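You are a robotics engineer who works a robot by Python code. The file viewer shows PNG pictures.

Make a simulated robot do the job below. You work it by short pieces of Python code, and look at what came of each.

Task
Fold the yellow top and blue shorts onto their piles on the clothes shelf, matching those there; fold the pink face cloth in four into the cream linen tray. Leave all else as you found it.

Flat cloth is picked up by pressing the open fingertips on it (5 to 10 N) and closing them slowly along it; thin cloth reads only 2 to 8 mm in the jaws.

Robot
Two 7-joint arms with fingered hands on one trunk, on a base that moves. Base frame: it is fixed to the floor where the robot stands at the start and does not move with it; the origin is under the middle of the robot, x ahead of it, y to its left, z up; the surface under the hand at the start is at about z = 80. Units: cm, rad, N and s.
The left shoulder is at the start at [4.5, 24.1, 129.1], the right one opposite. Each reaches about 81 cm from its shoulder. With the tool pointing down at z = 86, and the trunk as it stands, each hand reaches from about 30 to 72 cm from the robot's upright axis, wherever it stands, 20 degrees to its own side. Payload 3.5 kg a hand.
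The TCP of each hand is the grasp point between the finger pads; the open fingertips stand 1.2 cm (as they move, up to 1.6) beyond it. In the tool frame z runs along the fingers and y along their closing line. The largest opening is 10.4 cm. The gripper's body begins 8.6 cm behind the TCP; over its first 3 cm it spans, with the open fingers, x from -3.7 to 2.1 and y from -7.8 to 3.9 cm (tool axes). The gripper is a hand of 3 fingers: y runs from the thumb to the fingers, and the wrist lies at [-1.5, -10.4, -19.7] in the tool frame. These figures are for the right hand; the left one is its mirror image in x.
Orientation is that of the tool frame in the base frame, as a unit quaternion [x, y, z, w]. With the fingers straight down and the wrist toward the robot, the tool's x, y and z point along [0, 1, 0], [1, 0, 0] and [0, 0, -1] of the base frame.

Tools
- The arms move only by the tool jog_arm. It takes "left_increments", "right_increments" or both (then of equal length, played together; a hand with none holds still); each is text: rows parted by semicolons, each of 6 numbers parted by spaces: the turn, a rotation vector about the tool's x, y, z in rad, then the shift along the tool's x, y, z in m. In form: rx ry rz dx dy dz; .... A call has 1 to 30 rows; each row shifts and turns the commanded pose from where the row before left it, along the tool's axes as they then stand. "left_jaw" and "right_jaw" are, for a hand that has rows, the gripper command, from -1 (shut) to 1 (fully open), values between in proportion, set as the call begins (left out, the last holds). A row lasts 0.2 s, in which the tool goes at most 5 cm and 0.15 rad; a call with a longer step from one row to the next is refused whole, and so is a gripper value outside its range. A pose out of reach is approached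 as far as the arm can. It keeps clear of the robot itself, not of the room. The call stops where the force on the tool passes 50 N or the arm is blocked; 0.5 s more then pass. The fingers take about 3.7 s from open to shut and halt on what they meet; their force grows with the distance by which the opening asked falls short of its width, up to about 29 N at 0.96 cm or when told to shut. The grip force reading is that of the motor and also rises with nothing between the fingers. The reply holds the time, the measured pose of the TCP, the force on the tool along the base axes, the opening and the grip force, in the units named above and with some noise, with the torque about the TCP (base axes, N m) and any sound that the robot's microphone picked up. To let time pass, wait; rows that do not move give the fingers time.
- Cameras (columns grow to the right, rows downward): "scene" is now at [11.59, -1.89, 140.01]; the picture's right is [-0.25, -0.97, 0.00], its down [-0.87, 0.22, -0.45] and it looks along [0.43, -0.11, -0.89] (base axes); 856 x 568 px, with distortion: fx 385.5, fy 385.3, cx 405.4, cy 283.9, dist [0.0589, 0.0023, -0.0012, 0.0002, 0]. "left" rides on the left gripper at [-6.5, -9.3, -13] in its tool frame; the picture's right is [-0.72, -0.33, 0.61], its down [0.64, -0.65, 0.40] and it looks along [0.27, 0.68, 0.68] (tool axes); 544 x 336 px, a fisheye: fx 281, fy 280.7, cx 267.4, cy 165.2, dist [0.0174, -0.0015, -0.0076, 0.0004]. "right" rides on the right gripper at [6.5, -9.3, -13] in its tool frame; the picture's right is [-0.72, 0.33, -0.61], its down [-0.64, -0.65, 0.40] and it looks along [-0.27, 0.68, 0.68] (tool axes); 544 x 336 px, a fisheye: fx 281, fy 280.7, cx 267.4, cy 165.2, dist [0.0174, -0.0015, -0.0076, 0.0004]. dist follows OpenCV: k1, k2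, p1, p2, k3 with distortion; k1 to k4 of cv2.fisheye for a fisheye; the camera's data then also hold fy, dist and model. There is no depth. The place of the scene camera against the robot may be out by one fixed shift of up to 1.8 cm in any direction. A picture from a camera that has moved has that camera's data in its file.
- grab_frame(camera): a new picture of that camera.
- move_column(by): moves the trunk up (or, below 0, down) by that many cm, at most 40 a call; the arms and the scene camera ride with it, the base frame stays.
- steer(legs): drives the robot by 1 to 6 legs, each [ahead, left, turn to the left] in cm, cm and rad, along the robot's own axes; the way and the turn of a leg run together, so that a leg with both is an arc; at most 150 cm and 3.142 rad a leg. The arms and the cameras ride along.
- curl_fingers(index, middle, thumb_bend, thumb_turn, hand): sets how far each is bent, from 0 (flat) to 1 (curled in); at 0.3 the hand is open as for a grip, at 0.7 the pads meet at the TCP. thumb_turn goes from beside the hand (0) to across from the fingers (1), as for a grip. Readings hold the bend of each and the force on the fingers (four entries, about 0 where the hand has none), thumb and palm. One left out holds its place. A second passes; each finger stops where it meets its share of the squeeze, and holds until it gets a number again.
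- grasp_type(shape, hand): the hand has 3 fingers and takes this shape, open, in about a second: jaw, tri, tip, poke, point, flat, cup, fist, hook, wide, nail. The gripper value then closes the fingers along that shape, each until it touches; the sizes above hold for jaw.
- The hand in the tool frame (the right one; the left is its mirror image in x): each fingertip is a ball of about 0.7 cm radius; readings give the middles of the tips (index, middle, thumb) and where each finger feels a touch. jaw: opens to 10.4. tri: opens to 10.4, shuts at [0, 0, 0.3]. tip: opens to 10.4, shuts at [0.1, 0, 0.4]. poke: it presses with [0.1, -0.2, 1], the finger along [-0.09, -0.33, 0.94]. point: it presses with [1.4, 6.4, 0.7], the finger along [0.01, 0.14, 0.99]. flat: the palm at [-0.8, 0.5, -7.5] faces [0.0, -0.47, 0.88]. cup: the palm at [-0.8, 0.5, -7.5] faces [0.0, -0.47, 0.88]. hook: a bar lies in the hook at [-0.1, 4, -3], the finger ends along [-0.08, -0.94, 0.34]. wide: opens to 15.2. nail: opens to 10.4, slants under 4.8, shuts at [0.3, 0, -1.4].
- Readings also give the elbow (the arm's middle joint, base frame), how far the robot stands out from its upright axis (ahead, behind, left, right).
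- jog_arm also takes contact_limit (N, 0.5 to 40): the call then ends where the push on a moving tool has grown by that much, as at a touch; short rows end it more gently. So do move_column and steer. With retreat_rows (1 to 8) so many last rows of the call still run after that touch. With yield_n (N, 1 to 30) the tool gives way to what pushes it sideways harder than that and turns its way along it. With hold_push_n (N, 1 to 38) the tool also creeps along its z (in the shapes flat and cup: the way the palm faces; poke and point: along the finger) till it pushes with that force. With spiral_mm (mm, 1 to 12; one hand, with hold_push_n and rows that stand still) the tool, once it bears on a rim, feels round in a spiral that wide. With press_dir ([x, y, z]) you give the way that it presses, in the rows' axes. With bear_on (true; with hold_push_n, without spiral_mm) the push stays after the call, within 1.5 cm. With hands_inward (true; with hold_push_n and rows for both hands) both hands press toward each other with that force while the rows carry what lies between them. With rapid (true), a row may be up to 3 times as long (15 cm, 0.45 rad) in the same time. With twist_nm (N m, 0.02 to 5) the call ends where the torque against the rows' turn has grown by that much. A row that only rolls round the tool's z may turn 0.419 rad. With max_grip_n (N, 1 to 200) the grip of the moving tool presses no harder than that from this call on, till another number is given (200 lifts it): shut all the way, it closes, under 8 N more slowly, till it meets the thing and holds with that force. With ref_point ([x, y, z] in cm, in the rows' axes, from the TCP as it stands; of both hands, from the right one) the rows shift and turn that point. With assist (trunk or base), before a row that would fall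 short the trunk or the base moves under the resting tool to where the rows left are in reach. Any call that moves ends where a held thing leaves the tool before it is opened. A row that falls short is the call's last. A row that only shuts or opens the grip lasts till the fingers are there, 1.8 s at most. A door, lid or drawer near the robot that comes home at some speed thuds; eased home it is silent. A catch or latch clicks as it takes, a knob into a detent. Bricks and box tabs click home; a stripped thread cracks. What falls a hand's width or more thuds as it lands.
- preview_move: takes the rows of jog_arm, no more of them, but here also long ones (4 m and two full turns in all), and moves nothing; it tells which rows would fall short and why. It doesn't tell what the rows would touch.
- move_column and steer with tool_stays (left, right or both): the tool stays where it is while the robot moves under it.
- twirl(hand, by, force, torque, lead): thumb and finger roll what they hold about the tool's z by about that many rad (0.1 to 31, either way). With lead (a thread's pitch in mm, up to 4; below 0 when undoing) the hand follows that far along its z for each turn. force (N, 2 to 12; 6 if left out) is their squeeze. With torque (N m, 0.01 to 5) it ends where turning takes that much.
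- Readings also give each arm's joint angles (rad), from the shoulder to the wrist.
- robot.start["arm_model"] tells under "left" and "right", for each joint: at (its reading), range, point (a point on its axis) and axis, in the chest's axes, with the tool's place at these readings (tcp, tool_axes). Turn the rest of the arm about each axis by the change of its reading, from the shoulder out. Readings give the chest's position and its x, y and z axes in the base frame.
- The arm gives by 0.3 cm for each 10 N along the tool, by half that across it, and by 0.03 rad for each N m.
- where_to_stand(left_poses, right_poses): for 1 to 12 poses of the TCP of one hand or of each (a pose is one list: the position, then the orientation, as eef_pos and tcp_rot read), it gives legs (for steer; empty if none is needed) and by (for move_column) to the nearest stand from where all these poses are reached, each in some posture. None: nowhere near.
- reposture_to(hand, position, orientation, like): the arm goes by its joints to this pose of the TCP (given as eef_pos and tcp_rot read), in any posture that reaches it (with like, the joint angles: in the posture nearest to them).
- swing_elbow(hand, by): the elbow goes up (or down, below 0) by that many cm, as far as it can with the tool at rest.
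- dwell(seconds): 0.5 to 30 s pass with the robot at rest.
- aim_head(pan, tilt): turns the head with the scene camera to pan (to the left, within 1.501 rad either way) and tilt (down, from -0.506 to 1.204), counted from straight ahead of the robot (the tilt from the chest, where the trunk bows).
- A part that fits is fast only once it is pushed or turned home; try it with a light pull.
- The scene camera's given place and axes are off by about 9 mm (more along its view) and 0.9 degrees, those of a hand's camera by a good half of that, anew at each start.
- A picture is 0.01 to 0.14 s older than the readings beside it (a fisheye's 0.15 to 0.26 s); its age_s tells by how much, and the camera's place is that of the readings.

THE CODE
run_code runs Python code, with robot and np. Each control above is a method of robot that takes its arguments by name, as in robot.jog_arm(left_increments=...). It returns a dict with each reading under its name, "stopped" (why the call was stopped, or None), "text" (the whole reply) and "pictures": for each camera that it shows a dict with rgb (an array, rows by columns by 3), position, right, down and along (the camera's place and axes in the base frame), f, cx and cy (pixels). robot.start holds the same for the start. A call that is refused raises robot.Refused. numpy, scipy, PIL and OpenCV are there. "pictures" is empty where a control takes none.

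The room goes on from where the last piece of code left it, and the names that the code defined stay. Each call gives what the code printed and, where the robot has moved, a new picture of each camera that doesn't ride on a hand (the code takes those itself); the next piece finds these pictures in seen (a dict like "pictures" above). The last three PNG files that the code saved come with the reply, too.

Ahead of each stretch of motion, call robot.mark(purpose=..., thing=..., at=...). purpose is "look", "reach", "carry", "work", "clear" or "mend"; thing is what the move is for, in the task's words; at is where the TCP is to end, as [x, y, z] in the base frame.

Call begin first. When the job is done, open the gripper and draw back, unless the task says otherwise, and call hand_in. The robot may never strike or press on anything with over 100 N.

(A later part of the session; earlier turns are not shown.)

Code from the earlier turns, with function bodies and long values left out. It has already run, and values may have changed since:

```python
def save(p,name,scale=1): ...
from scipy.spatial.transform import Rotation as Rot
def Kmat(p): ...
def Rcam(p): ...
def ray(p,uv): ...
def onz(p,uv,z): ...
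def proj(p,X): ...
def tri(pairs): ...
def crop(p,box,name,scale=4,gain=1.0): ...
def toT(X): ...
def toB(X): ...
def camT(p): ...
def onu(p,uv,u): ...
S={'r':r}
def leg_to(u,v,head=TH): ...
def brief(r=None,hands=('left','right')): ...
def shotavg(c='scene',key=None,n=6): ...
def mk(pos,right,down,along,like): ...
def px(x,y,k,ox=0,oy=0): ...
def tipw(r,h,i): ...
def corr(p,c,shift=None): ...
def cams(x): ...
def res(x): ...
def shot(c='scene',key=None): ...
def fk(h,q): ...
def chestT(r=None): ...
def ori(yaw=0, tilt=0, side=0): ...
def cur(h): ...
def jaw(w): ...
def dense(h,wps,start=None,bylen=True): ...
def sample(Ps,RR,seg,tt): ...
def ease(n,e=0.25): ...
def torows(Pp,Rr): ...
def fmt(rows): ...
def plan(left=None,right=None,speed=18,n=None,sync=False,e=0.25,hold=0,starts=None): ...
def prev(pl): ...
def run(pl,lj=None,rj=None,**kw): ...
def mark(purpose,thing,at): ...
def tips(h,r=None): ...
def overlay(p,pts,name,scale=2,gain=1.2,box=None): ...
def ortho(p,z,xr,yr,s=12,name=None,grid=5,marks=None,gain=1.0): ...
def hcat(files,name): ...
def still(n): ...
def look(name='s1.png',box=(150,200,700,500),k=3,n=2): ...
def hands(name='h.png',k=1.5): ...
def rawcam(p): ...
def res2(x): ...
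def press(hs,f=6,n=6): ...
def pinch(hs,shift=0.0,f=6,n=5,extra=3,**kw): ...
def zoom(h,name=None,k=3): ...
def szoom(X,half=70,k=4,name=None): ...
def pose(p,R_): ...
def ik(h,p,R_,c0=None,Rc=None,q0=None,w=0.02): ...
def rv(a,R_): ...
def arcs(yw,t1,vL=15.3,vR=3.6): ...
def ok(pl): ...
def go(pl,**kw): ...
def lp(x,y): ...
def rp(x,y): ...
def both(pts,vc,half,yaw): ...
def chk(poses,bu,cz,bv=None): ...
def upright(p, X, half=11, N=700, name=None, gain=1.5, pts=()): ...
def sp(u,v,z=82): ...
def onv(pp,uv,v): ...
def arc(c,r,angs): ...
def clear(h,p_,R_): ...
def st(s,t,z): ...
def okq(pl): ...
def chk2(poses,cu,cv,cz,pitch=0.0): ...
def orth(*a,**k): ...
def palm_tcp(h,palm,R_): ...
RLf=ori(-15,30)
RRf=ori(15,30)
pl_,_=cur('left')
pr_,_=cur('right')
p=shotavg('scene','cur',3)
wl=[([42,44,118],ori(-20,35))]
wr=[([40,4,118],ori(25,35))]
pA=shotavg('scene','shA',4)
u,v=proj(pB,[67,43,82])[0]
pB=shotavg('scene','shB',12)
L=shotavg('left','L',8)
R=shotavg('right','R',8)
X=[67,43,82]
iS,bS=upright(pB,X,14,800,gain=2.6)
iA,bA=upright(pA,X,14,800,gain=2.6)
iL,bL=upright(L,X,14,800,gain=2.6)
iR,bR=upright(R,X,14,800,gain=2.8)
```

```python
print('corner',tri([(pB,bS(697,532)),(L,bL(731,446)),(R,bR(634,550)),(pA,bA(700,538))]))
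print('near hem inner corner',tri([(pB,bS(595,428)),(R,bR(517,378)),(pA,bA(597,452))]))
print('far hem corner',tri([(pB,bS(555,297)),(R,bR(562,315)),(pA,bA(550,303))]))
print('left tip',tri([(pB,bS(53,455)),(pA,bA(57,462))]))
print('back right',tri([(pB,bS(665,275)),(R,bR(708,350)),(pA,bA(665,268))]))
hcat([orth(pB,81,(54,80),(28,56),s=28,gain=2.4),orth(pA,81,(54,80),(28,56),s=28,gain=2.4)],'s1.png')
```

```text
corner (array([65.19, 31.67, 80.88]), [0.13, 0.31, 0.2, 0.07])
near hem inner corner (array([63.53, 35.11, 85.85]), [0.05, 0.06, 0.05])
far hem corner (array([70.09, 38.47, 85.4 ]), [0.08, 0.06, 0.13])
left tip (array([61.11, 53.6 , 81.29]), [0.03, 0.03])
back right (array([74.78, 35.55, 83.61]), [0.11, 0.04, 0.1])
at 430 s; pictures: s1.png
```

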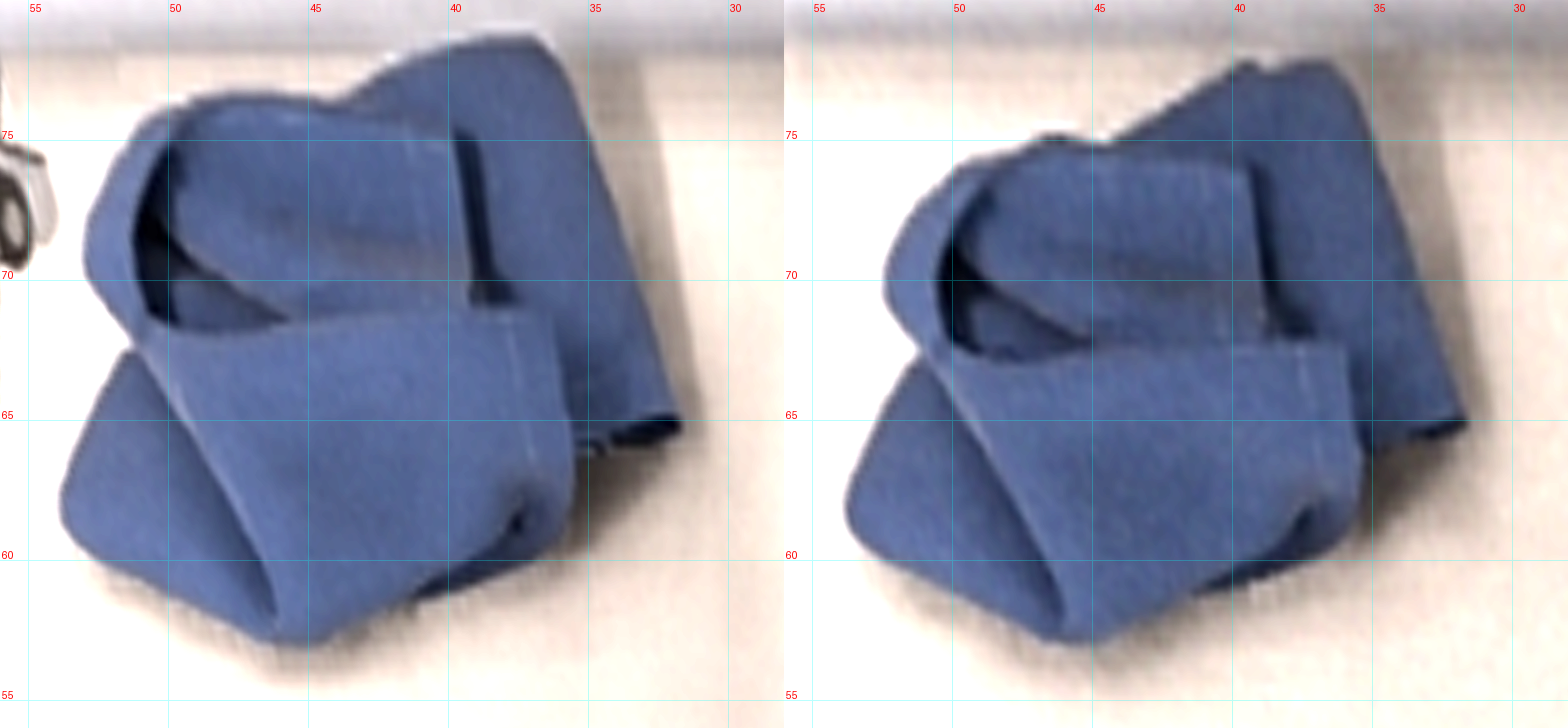

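```python
overlay(pB,[],'s1.png',2,2.2,(0,440,856,568))
print(pB['position'],onz(pB,[(428,567),(428,515),(100,567),(110,520)],0).round(0), S['r']['stands out'])
c0,Rc=chestT()
for bu,bv in ((-2.1,24),(-2.1,20),(-1,22),(0,24)):
    c=c0+[bu+7.81,bv-24.25,0]
    print(bu,bv,[round(ik('left',[66.3,33.5,81.4],ori(y,5,s),c,Rc)[1],1) for y,s in ((30,0),(30,-8),(30,-14),(22,0),(22,-8))])
print(ori(30,5,-10)[:,2])
```

```text
[  8.11  22.47 135.66] [[ 22.  15.   0.]
 [ 34.  15.   0.]
 [ 24. 105.   0.]
 [ 35. 108.   0.]] [56.0, 24.0, 51.0, 54.0]
-2.1 24 [2.1, 0.6, 0.0, 1.2, 0.0]
-2.1 20 [1.1, 0.0, 0.0, 0.3, 0.0]
-1 22 [0.7, 0.0, 0.0, 0.0, 0.0]
0 24 [0.5, 0.0, 0.0, 0.0, 0.0]
[ 0.16 -0.11 -0.98]
at 430 s; pictures: s1.png
```

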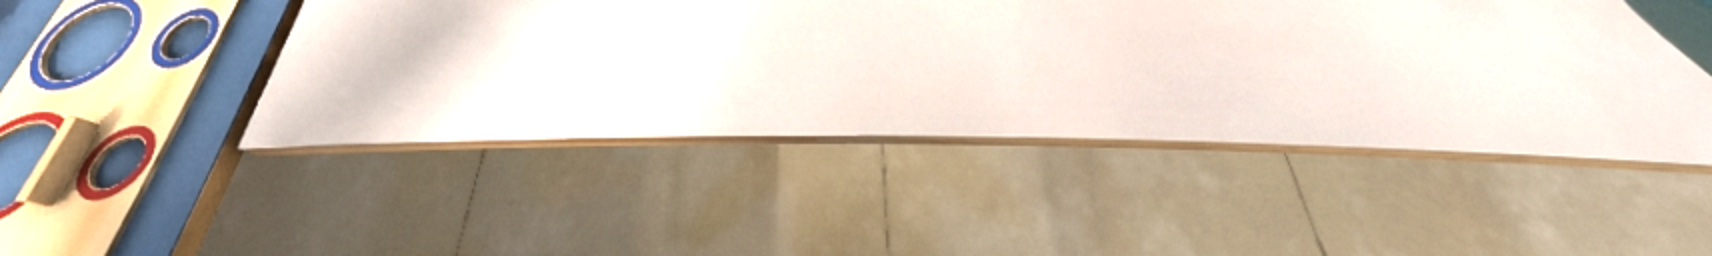

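```python
mark('reach','blue shorts',[66.3,33.4,81.4])
S['r']=robot.steer(legs=[leg_to(-2.1,20.5)])
RW=ori(28,5,-8)
wl=[([51,35,92],ori(0,30)),([59,29.5,87],ori(18,18,-5)),([65.3,31.6,84.6],RW),([66.1,33.0,83.6],RW)]
go(plan(left=wl,speed=17),lj=jaw(3.0)); brief(); print(tips('left'))
p=shotavg('scene','cur',3); L=shotavg('left','L',4)
iL,bL=upright(L,[66,34,81.5],7,800,gain=2.6,pts=[[65.2,31.7,80.9]]); iS,bS=upright(p,[66,34,81.5],9,800,gain=2.4,pts=[[65.2,31.7,80.9]]); hcat([iL,iS],'h.png')
```

```text
t 434.1 stopped: None
left pos [66.07 33.01 83.68] y [0.88 0.47 0.09] z [ 0.14 -0.08 -0.99] F [-1.6   0.19 -1.  ] w 2.77 gf 0.2 elbow [ 28.09  41.41 108.1 ]
right pos [ 45.7    0.29 100.05] y [0.74 0.35 0.57] z [ 0.52  0.24 -0.82] F [ 0.16 -0.37  0.6 ] w 10.41 gf 0.1 elbow [  6.49 -26.14 104.9 ]
base [-2.13 20.7 ] 0.002 chest [  1.22  20.26 125.35] travel [-34.7, 40.7] head [0.0, 0.867]
[[68.34 33.41 83.57]
 [67.56 34.83 83.34]
 [64.18 31.88 83.16]]
at 434 s; pictures: scene, h.png
```

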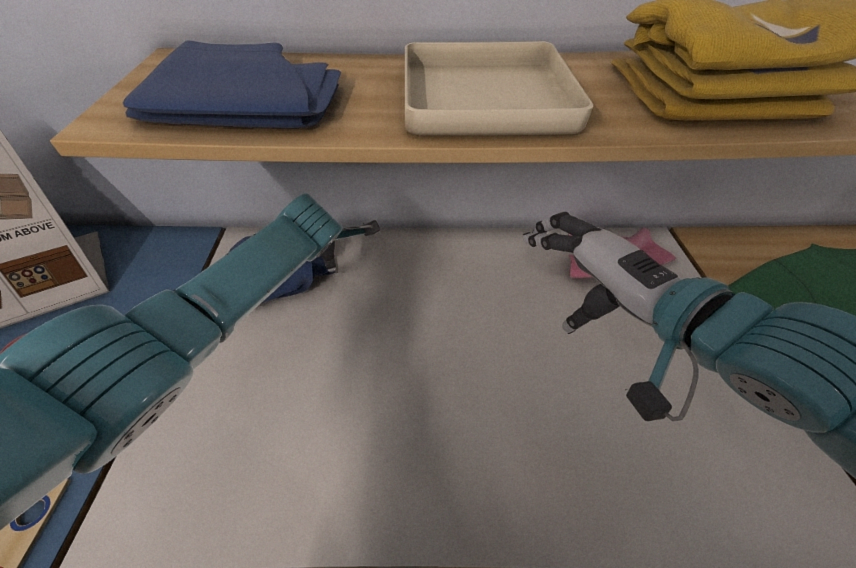

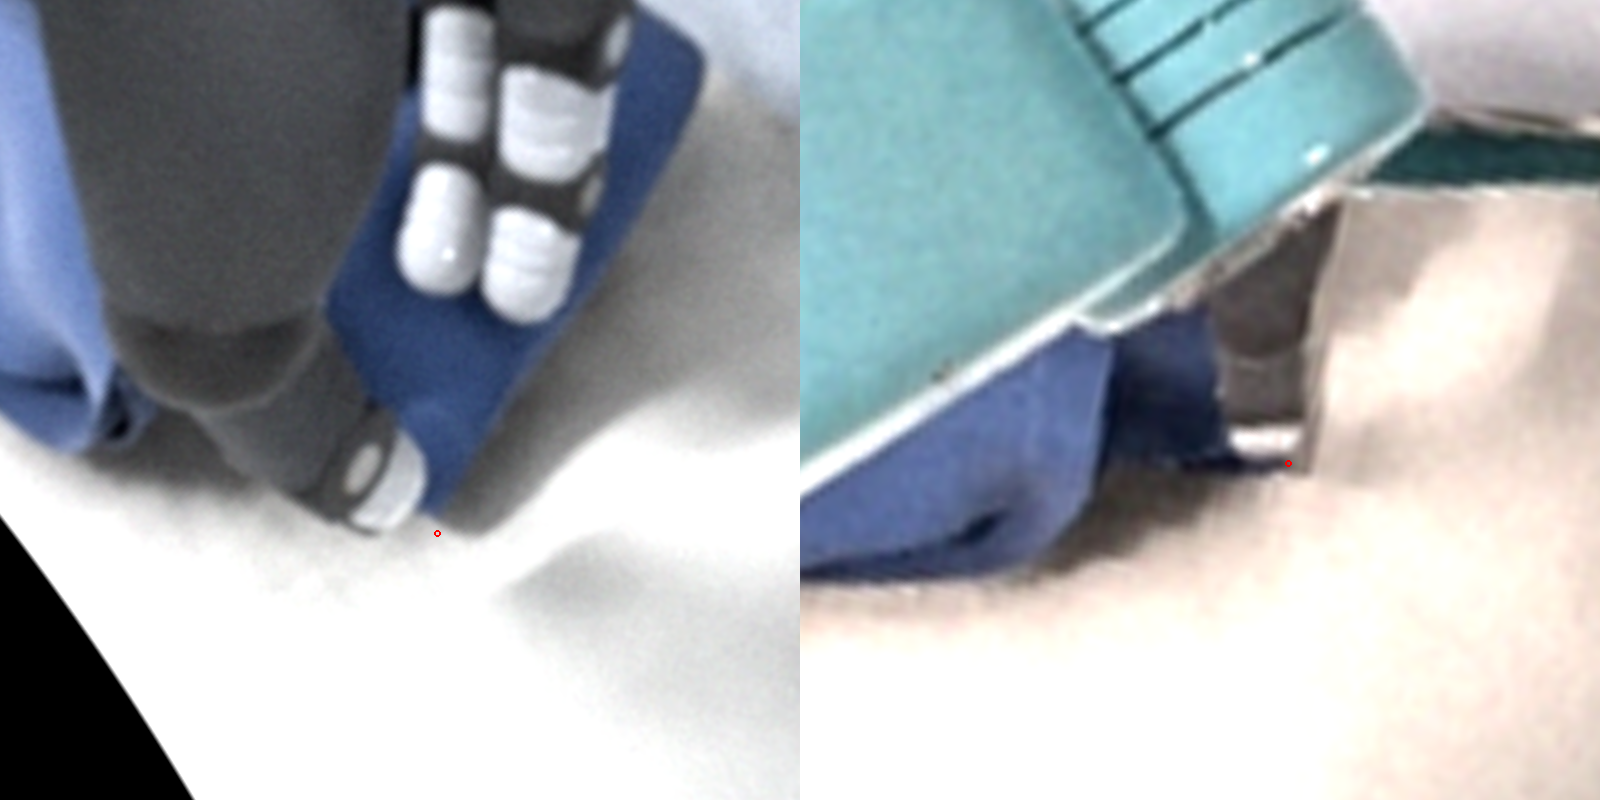

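```python
RW=ori(28,4,-6); dnW=(RW.T@np.array([0,0,-1.])).round(3).tolist()
go(plan(left=[([66.25,33.55,82.8],RW),([66.25,33.55,81.65],RW)],speed=7))
S['r']=robot.jog_arm(left_increments=still(7),hold_push_n=7,press_dir=dnW); brief(hands=('left',)); print(tips('left'))
pinch(['left'],shift=0.3,f=7,n=5,extra=3,max_grip_n=15,press_dir=dnW); brief(hands=('left',)); print(tips('left'))
mark('carry','blue shorts',[40,30,120])
go(plan(left=[([65.3,32.3,84],ori(24,12,-5)),([62.5,29.5,86],ori(15,22,-3))],speed=10)); brief(hands=('left',))
p=shotavg('scene','cur',2); L=shotavg('left','L',2); R=shotavg('right','R',2)
iL,bL=upright(L,[63,31,84],8,700,gain=2.4); iR,bR=upright(R,[63,35,84],14,700,gain=2.4); hcat([iL,iR],'h.png')
```

```text
t 436.7 stopped: None
left pos [66.27 33.53 81.36] y [0.88 0.47 0.07] z [ 0.12 -0.07 -0.99] F [-1.69  0.91  5.6 ] w 2.81 gf 0.0 elbow [ 29.42  38.28 111.1 ]
base [-2.13 20.7 ] 0.002 chest [  1.17  20.23 125.35] travel [-34.7, 40.7] head [0.0, 0.867]
[[68.54 33.93 81.2 ]
 [67.75 35.44 81.03]
 [64.37 32.41 80.87]]
t 438.2 stopped: None
left pos [66.27 33.65 81.33] y [0.88 0.47 0.07] z [ 0.12 -0.07 -0.99] F [-0.57  0.84  5.5 ] w 0.0 gf 3.6 elbow [ 29.35  38.68 110.7 ]
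base [-2.13 20.7 ] 0.002 chest [  1.2   20.23 125.35] travel [-34.7, 40.7] head [0.0, 0.867]
[[66.89 33.25 81.06]
 [66.49 34.96 80.82]
 [65.37 33.14 80.92]]
t 440.3 stopped: None
left pos [62.51 29.51 85.63] y [0.9  0.25 0.37] z [ 0.37  0.05 -0.93] F [-0.26  0.87 -0.3 ] w 0.0 gf 15.0 elbow [ 24.17  45.29 103.3 ]
base [-2.13 20.7 ] 0.002 chest [  1.25  20.23 125.34] travel [-34.8, 40.6] head [0.0, 0.867]
at 440 s; pictures: scene, h.png
```

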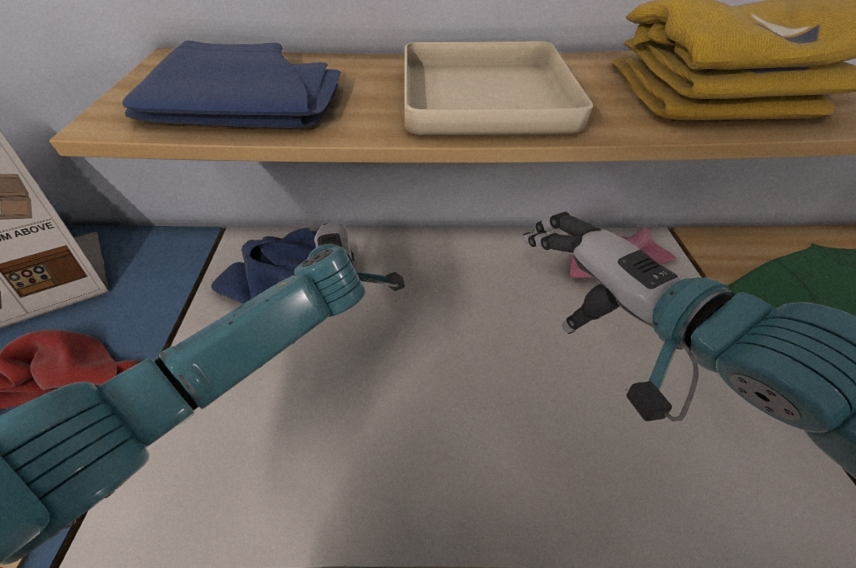

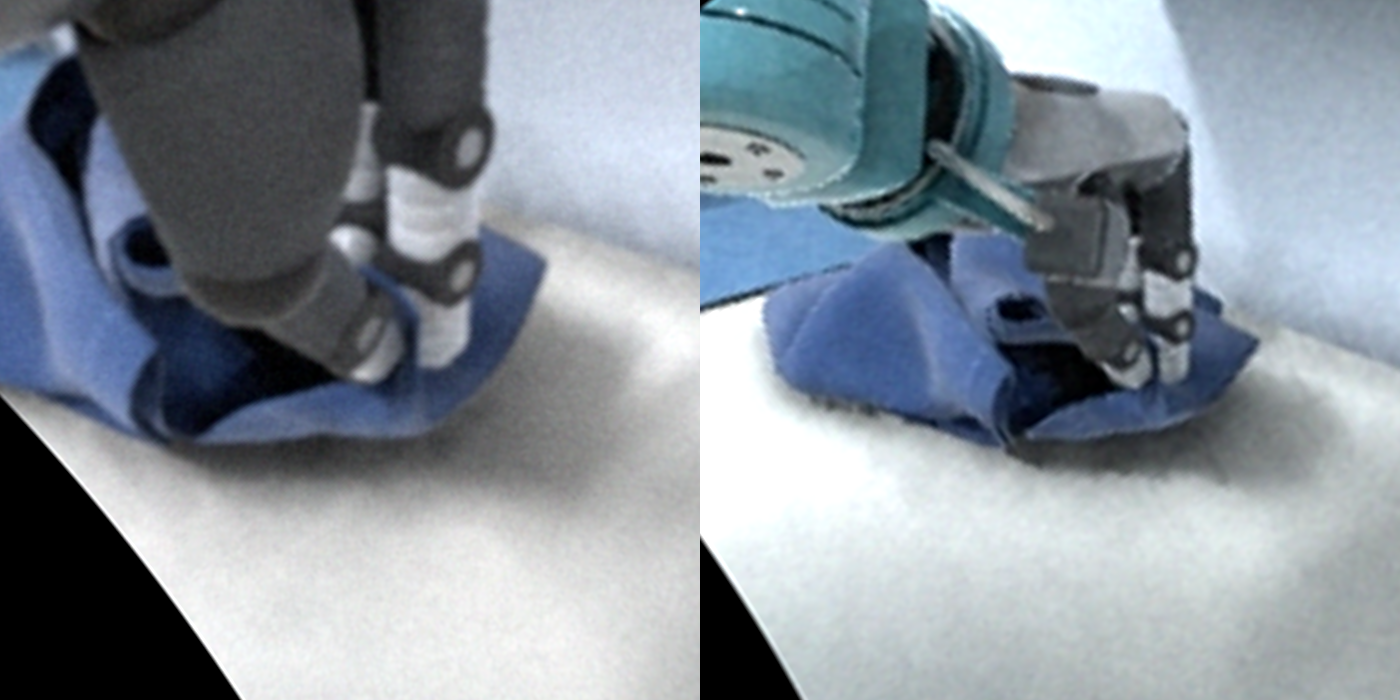

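```python
wl=[([52,28,89],ori(0,32)),([44.5,29,97],ori(-20,38)),([42.5,31,110],ori(-35,42)),([43,32,124],ori(-40,48))]
pl=plan(left=wl,speed=20); go(pl); brief()
p=shotavg('scene','cur',1); R=shotavg('right','R',1)
overlay(p,[],'s1.png',1.8,1.8); hands()
```

```text
t 444.5 stopped: None
left pos [ 42.97  32.05 123.98] y [ 0.51 -0.43  0.75] z [ 0.57 -0.48 -0.67] F [ 1.54  0.22 -1.9 ] w 0.0 gf 15.1 elbow [ 15.99  71.58 121.5 ]
right pos [ 45.72   0.28 100.02] y [0.74 0.35 0.57] z [ 0.52  0.24 -0.82] F [-1.01 -0.43  0.3 ] w 10.41 gf 0.1 elbow [  6.49 -26.14 104.9 ]
base [-2.13 20.7 ] 0.002 chest [  1.25  20.25 125.34] travel [-34.8, 40.6] head [0.0, 0.867]
at 448 s; pictures: scene, s1.png, h.png
```

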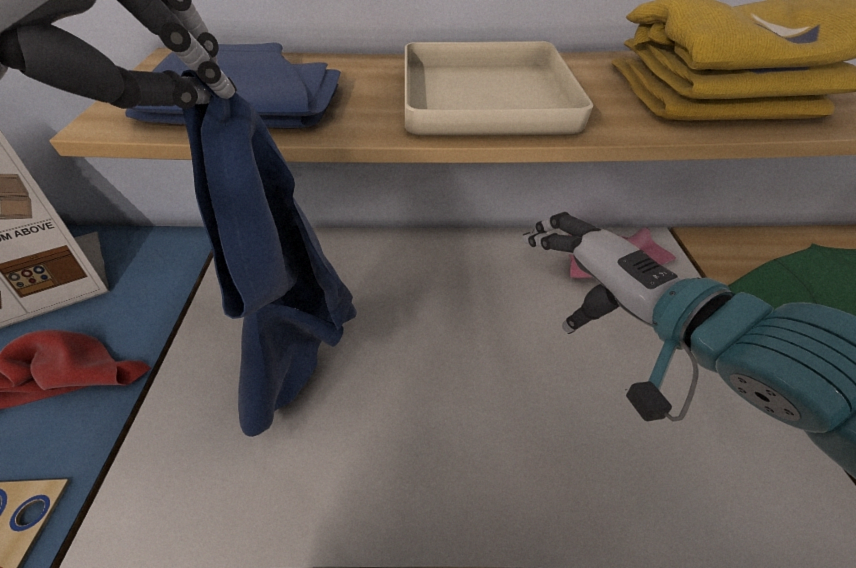

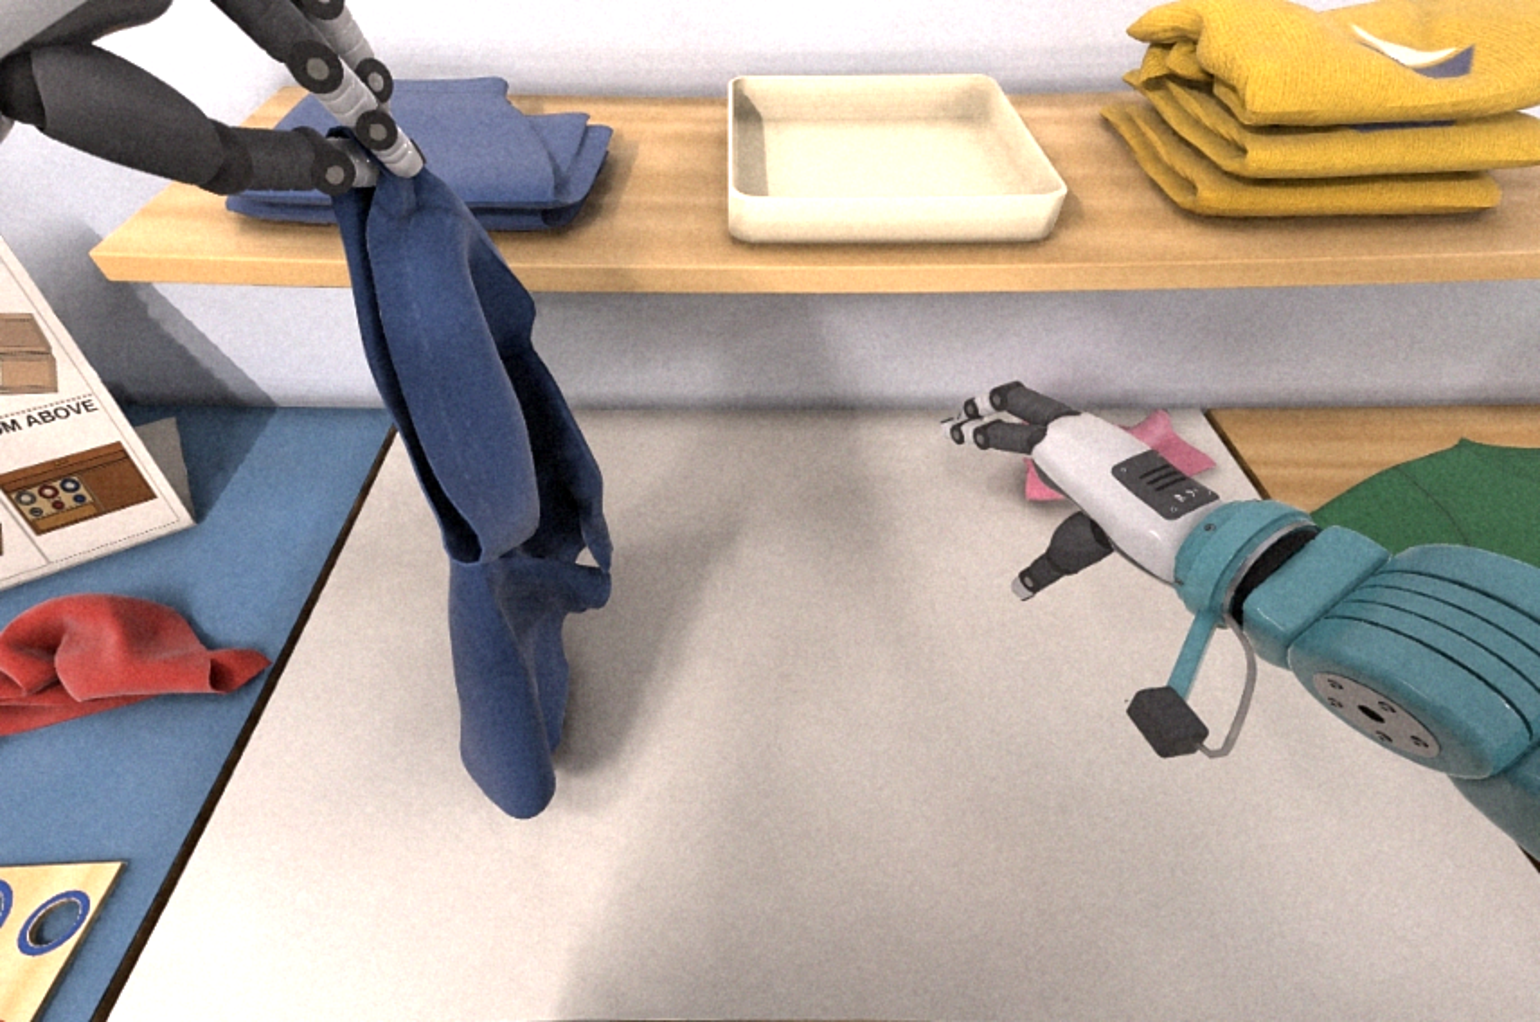

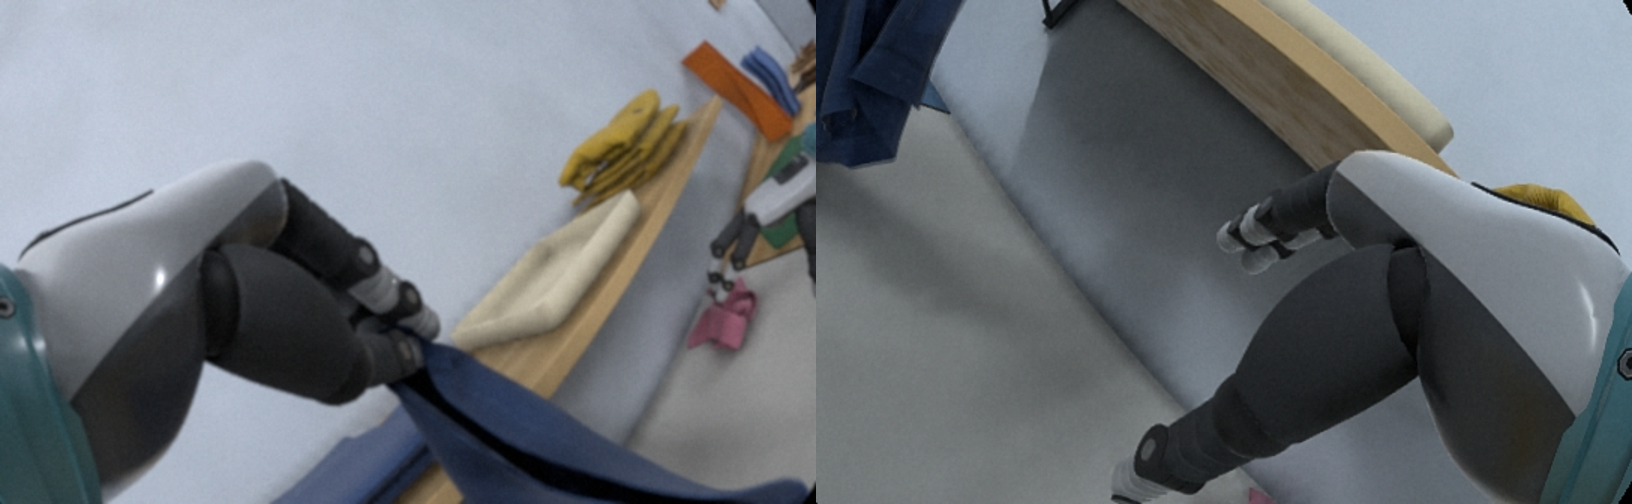

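```python
mark('reach','blue shorts',[38,26,104])
RHs=Rot.from_euler('x',70,degrees=True).as_matrix()@ori(0,5)   # fingers point left and a little down, thumb on the near side
print(RHs.round(2))
wl=[([44,41,128],ori(16,45))]
wr=[([37,22,104],RHs)]
pl=plan(left=wl,right=wr,speed=14); print(okq(pl))
```

```text
[[ 0.    1.    0.09]
 [ 0.34 -0.08  0.94]
 [ 0.94  0.03 -0.34]]
left hand would fall short: row 4, 5, 6, 7, 8, 9, 10, 11, 14 (row 4: joint 4 at its end (1 is at the shoulder)
at 449 s; pictures: scene
```

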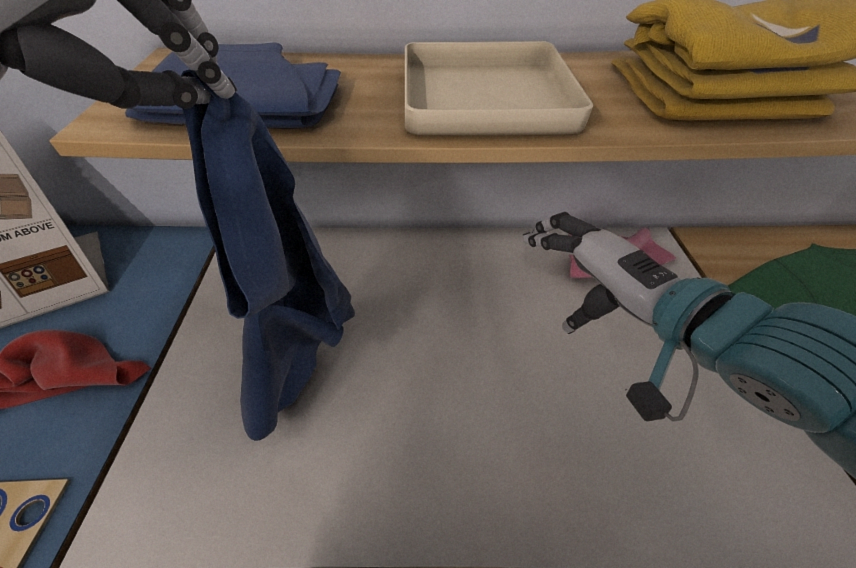

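```python
S['r']=robot.steer(legs=[leg_to(-11,22)])
wl=[([43,40,128],ori(16,45))]
wr=[([36,20,104],RHs)]
pl=plan(left=wl,right=wr,speed=14); go(pl,rj=jaw(5.5)); brief()
p=shotavg('scene','cur',1); R=shotavg('right','R',1)
overlay(p,[],'s1.png',1.8,2.0); overlay(R,[],'h.png',2,2.2)
```

```text
t 459.1 stopped: None
left pos [ 42.92  40.06 128.06] y [0.68 0.2  0.71] z [ 0.68  0.2  -0.7 ] F [-0.61 -0.36 -0.7 ] w 0.0 gf 14.5 elbow [ 20.39  61.17 123.3 ]
right pos [ 35.95  19.99 104.03] y [ 1.   -0.08  0.03] z [ 0.09  0.94 -0.34] F [-0.85 -1.34  1.9 ] w 5.5 gf 0.0 elbow [  1.72 -10.24  96.8 ]
base [-11.14  21.64] -0.004 chest [ -7.65  21.58 125.33] travel [-34.8, 40.7] head [0.0, 0.867]
at 460 s; pictures: scene, s1.png, h.png
```

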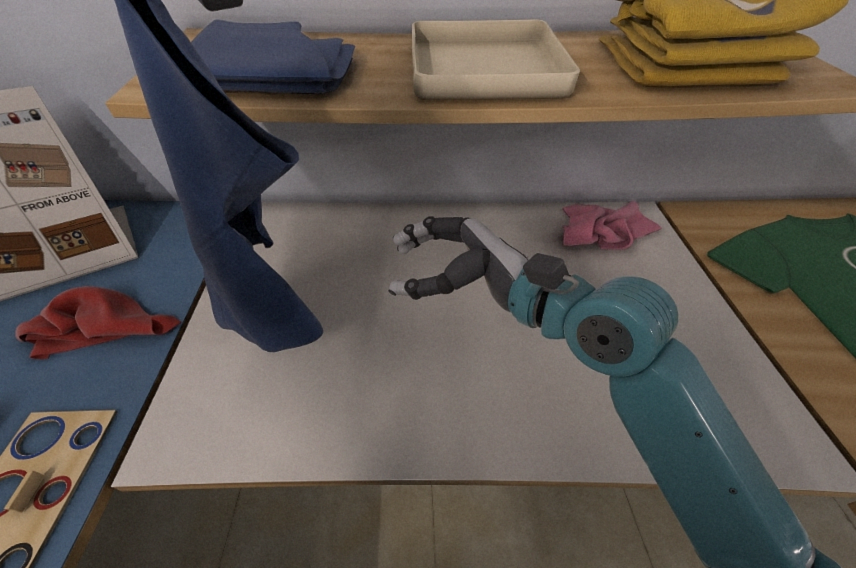

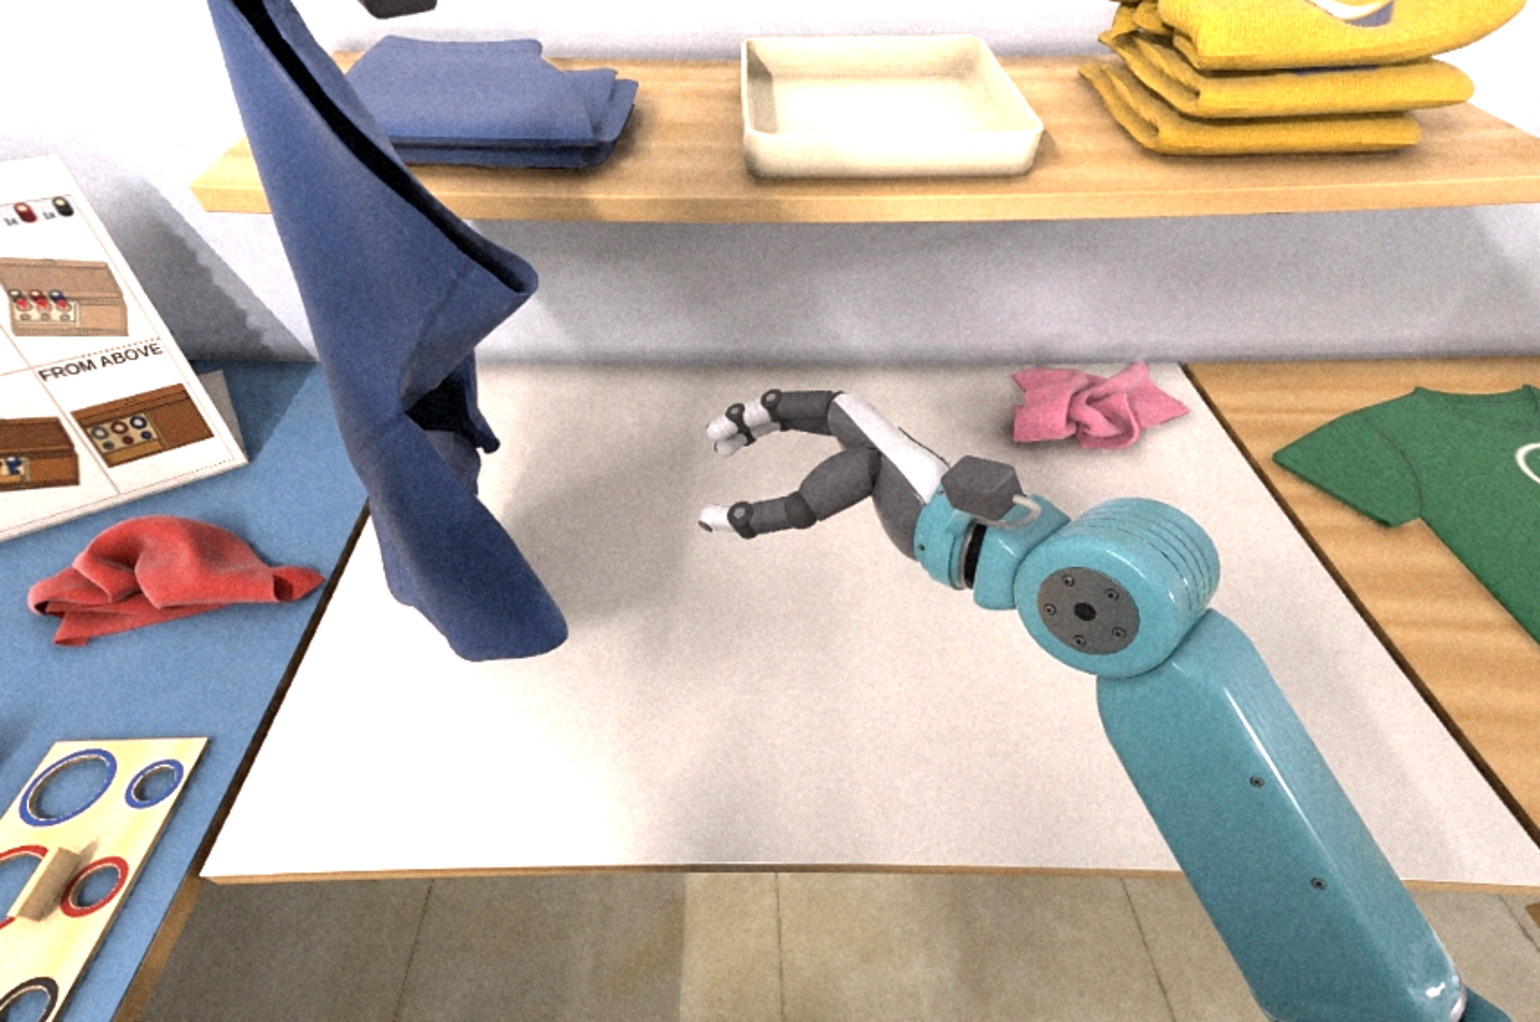

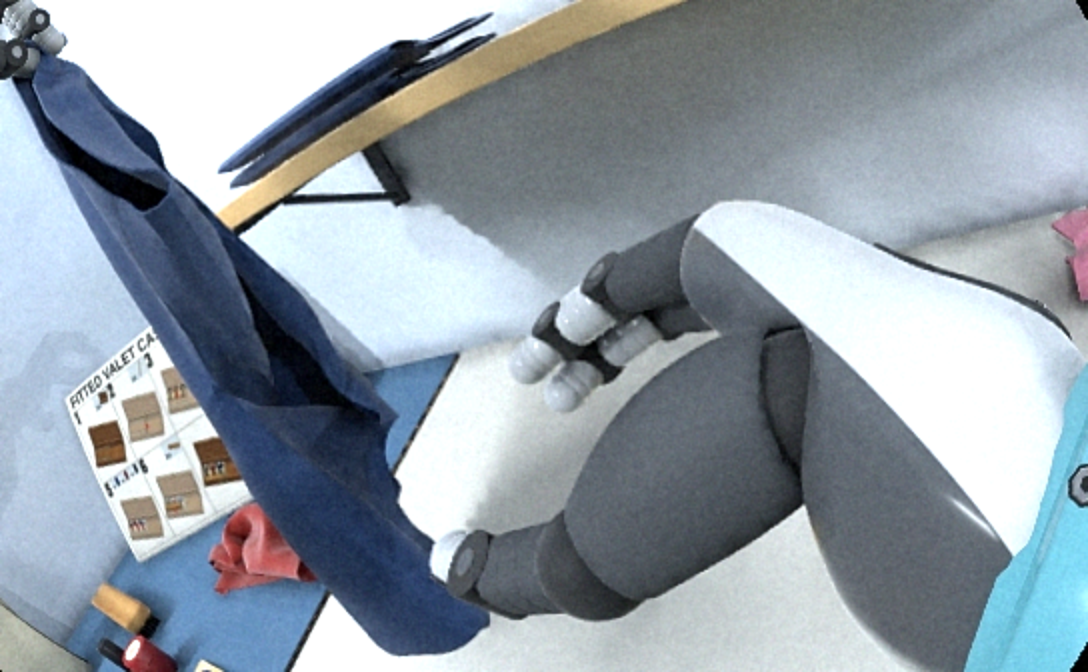

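```python
p=shotavg('scene','cur',4); R=shotavg('right','R',4); L=shotavg('left','L',3)
X,e=tri([(p,px(535,283,1.8)),(R,px(162,200,2))]); print(X,e,np.linalg.norm(X-cur('left')[0]))
iS,bS=upright(p,[42,38,108],26,1000,gain=2.8); iR,bR=upright(R,[42,38,108],26,1000,gain=2.8); hcat([iS,iR],'s1.png')
overlay(L,[],'h.png',2,2.2)
```

```text
[ 38.36  29.86 115.74] [0.09, 0.09] 16.62900441597325
at 468 s; pictures: s1.png, h.png
```

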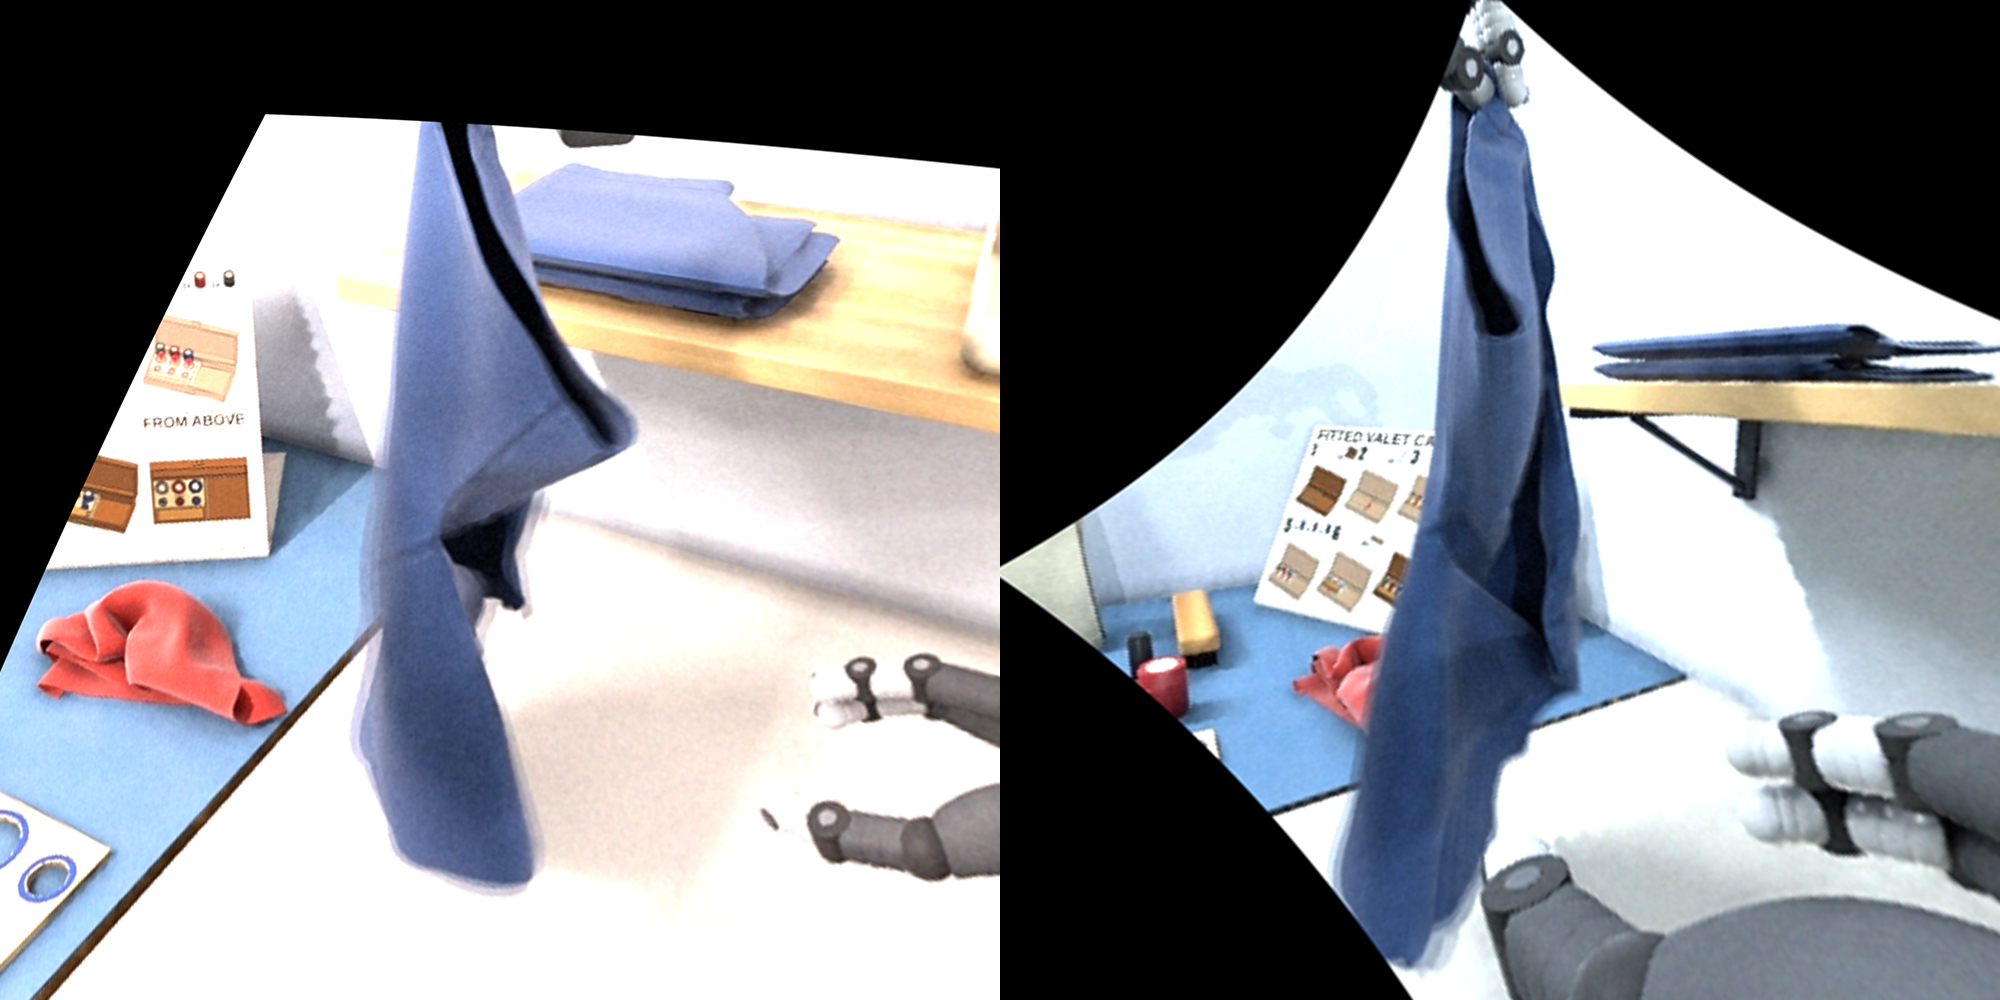

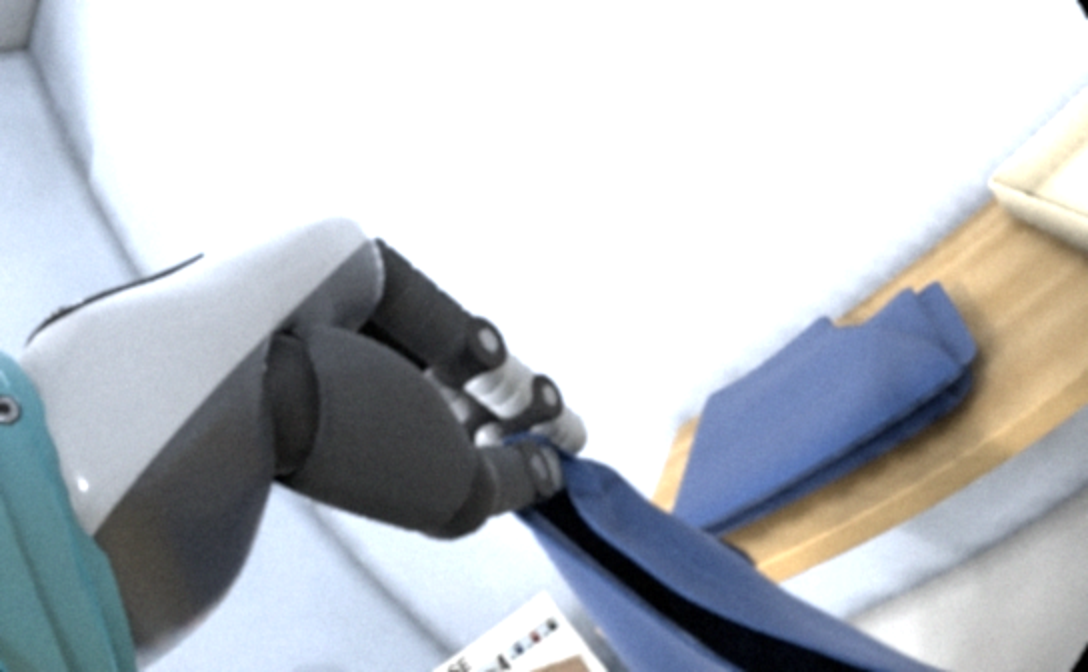

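```python
p=shotavg('scene','cur',1); R=shotavg('right','R',1)
iS,bS=upright(p,[44,38,95],14,900,gain=3.2); iR,bR=upright(R,[44,38,95],14,900,gain=3.2); hcat([iS,iR],'s1.png')
print(p['position'],R['position'])
```

```text
[  4.97  20.02 135.66] [ 26.15  11.09 114.15]
at 470 s; pictures: s1.png
```

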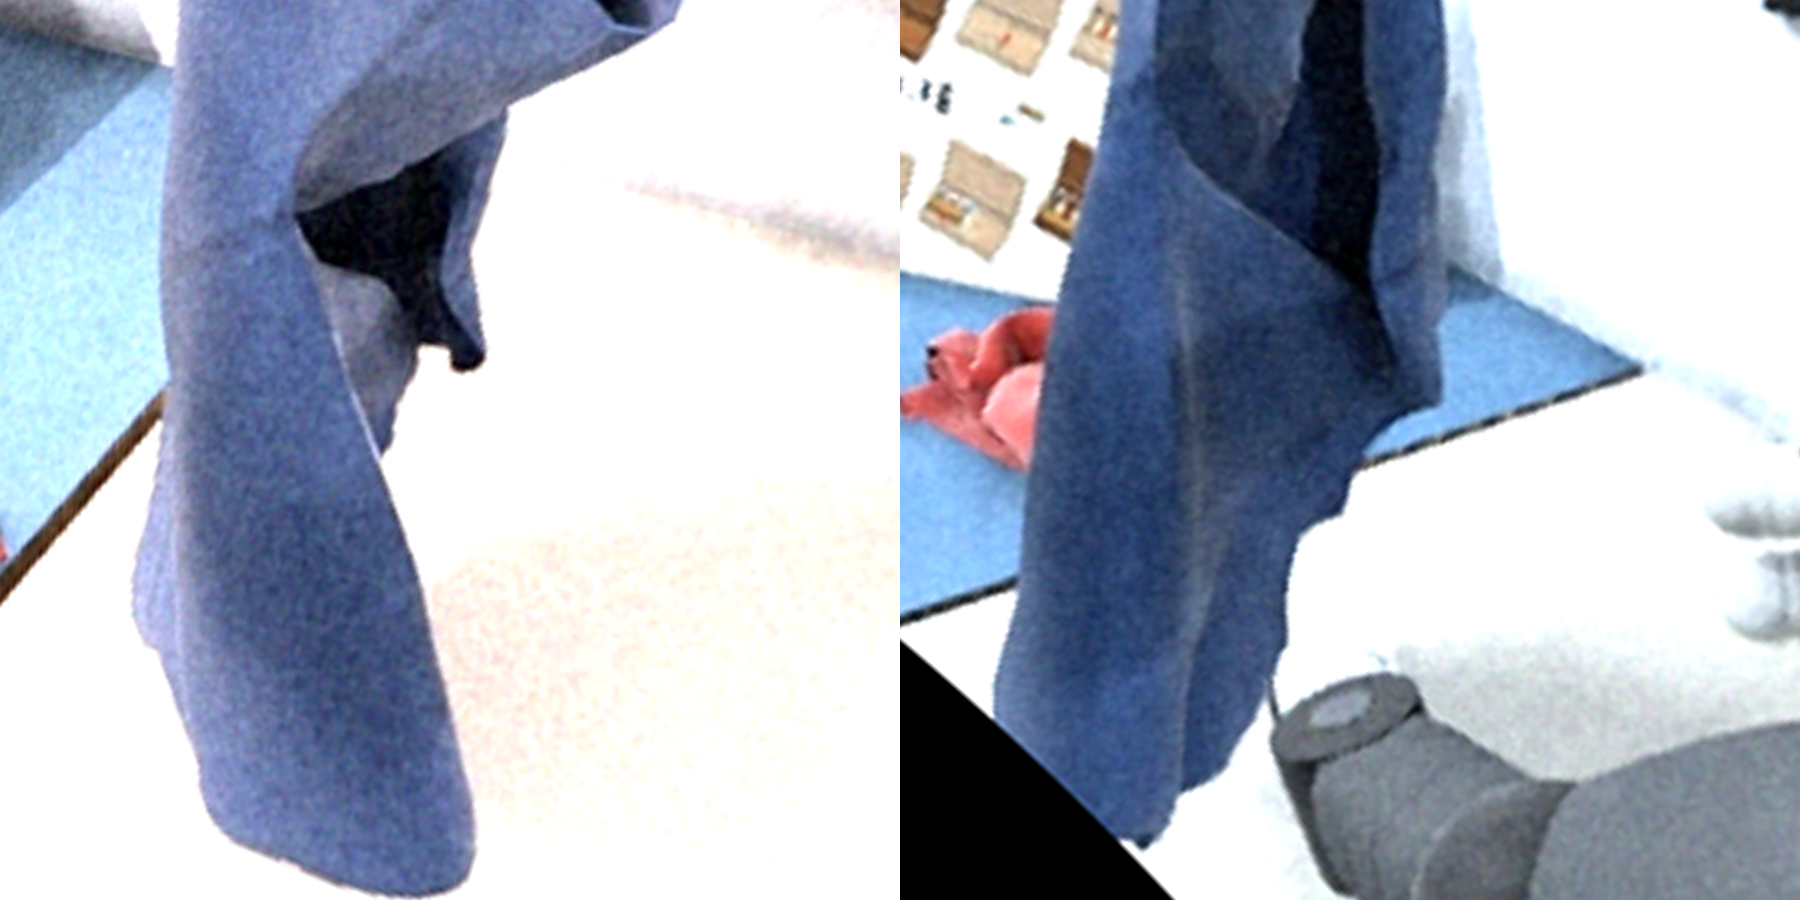

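```python
print('waist corner',tri([(p,bS(478,362)),(R,bR(538,400))]))
print('crotch',tri([(p,bS(296,205)),(R,bR(258,95))]))
print('legB inner hem',tri([(p,bS(470,850)),(R,bR(282,640))]), tri([(p,bS(470,850)),(R,bR(245,842))]))
for s_,r_ in (((420,345),(440,513)),((390,450),(385,645)),((420,345),(470,440))): print(s_,r_,tri([(p,bS(*s_)),(R,bR(*r_))]))
print('seam up',tri([(p,bS(500,130)),(R,bR(545,150))]),tri([(p,bS(500,130)),(R,bR(545,50))]))
```

```text
waist corner (array([48.05, 38.85, 95.16]), [0.02, 0.02])
crotch (array([ 39.78,  40.55, 106.14]), [0.2, 0.2])
legB inner hem (array([33.77, 32.22, 94.  ]), [2.03, 2.03]) (array([34.16, 32.8 , 89.04]), [0.35, 0.35])
(420, 345) (440, 513) (array([46.41, 40.4 , 93.24]), [2.55, 2.55])
(390, 450) (385, 645) (array([43.62, 39.7 , 90.23]), [3.23, 3.23])
(420, 345) (470, 440) (array([47.6 , 41.04, 93.9 ]), [1.19, 1.19])
seam up (array([ 47.8 ,  38.32, 104.03]), [0.36, 0.36]) (array([ 45.78,  36.95, 106.64]), [0.6, 0.6])
at 470 s; pictures: none, as the robot has not moved
```

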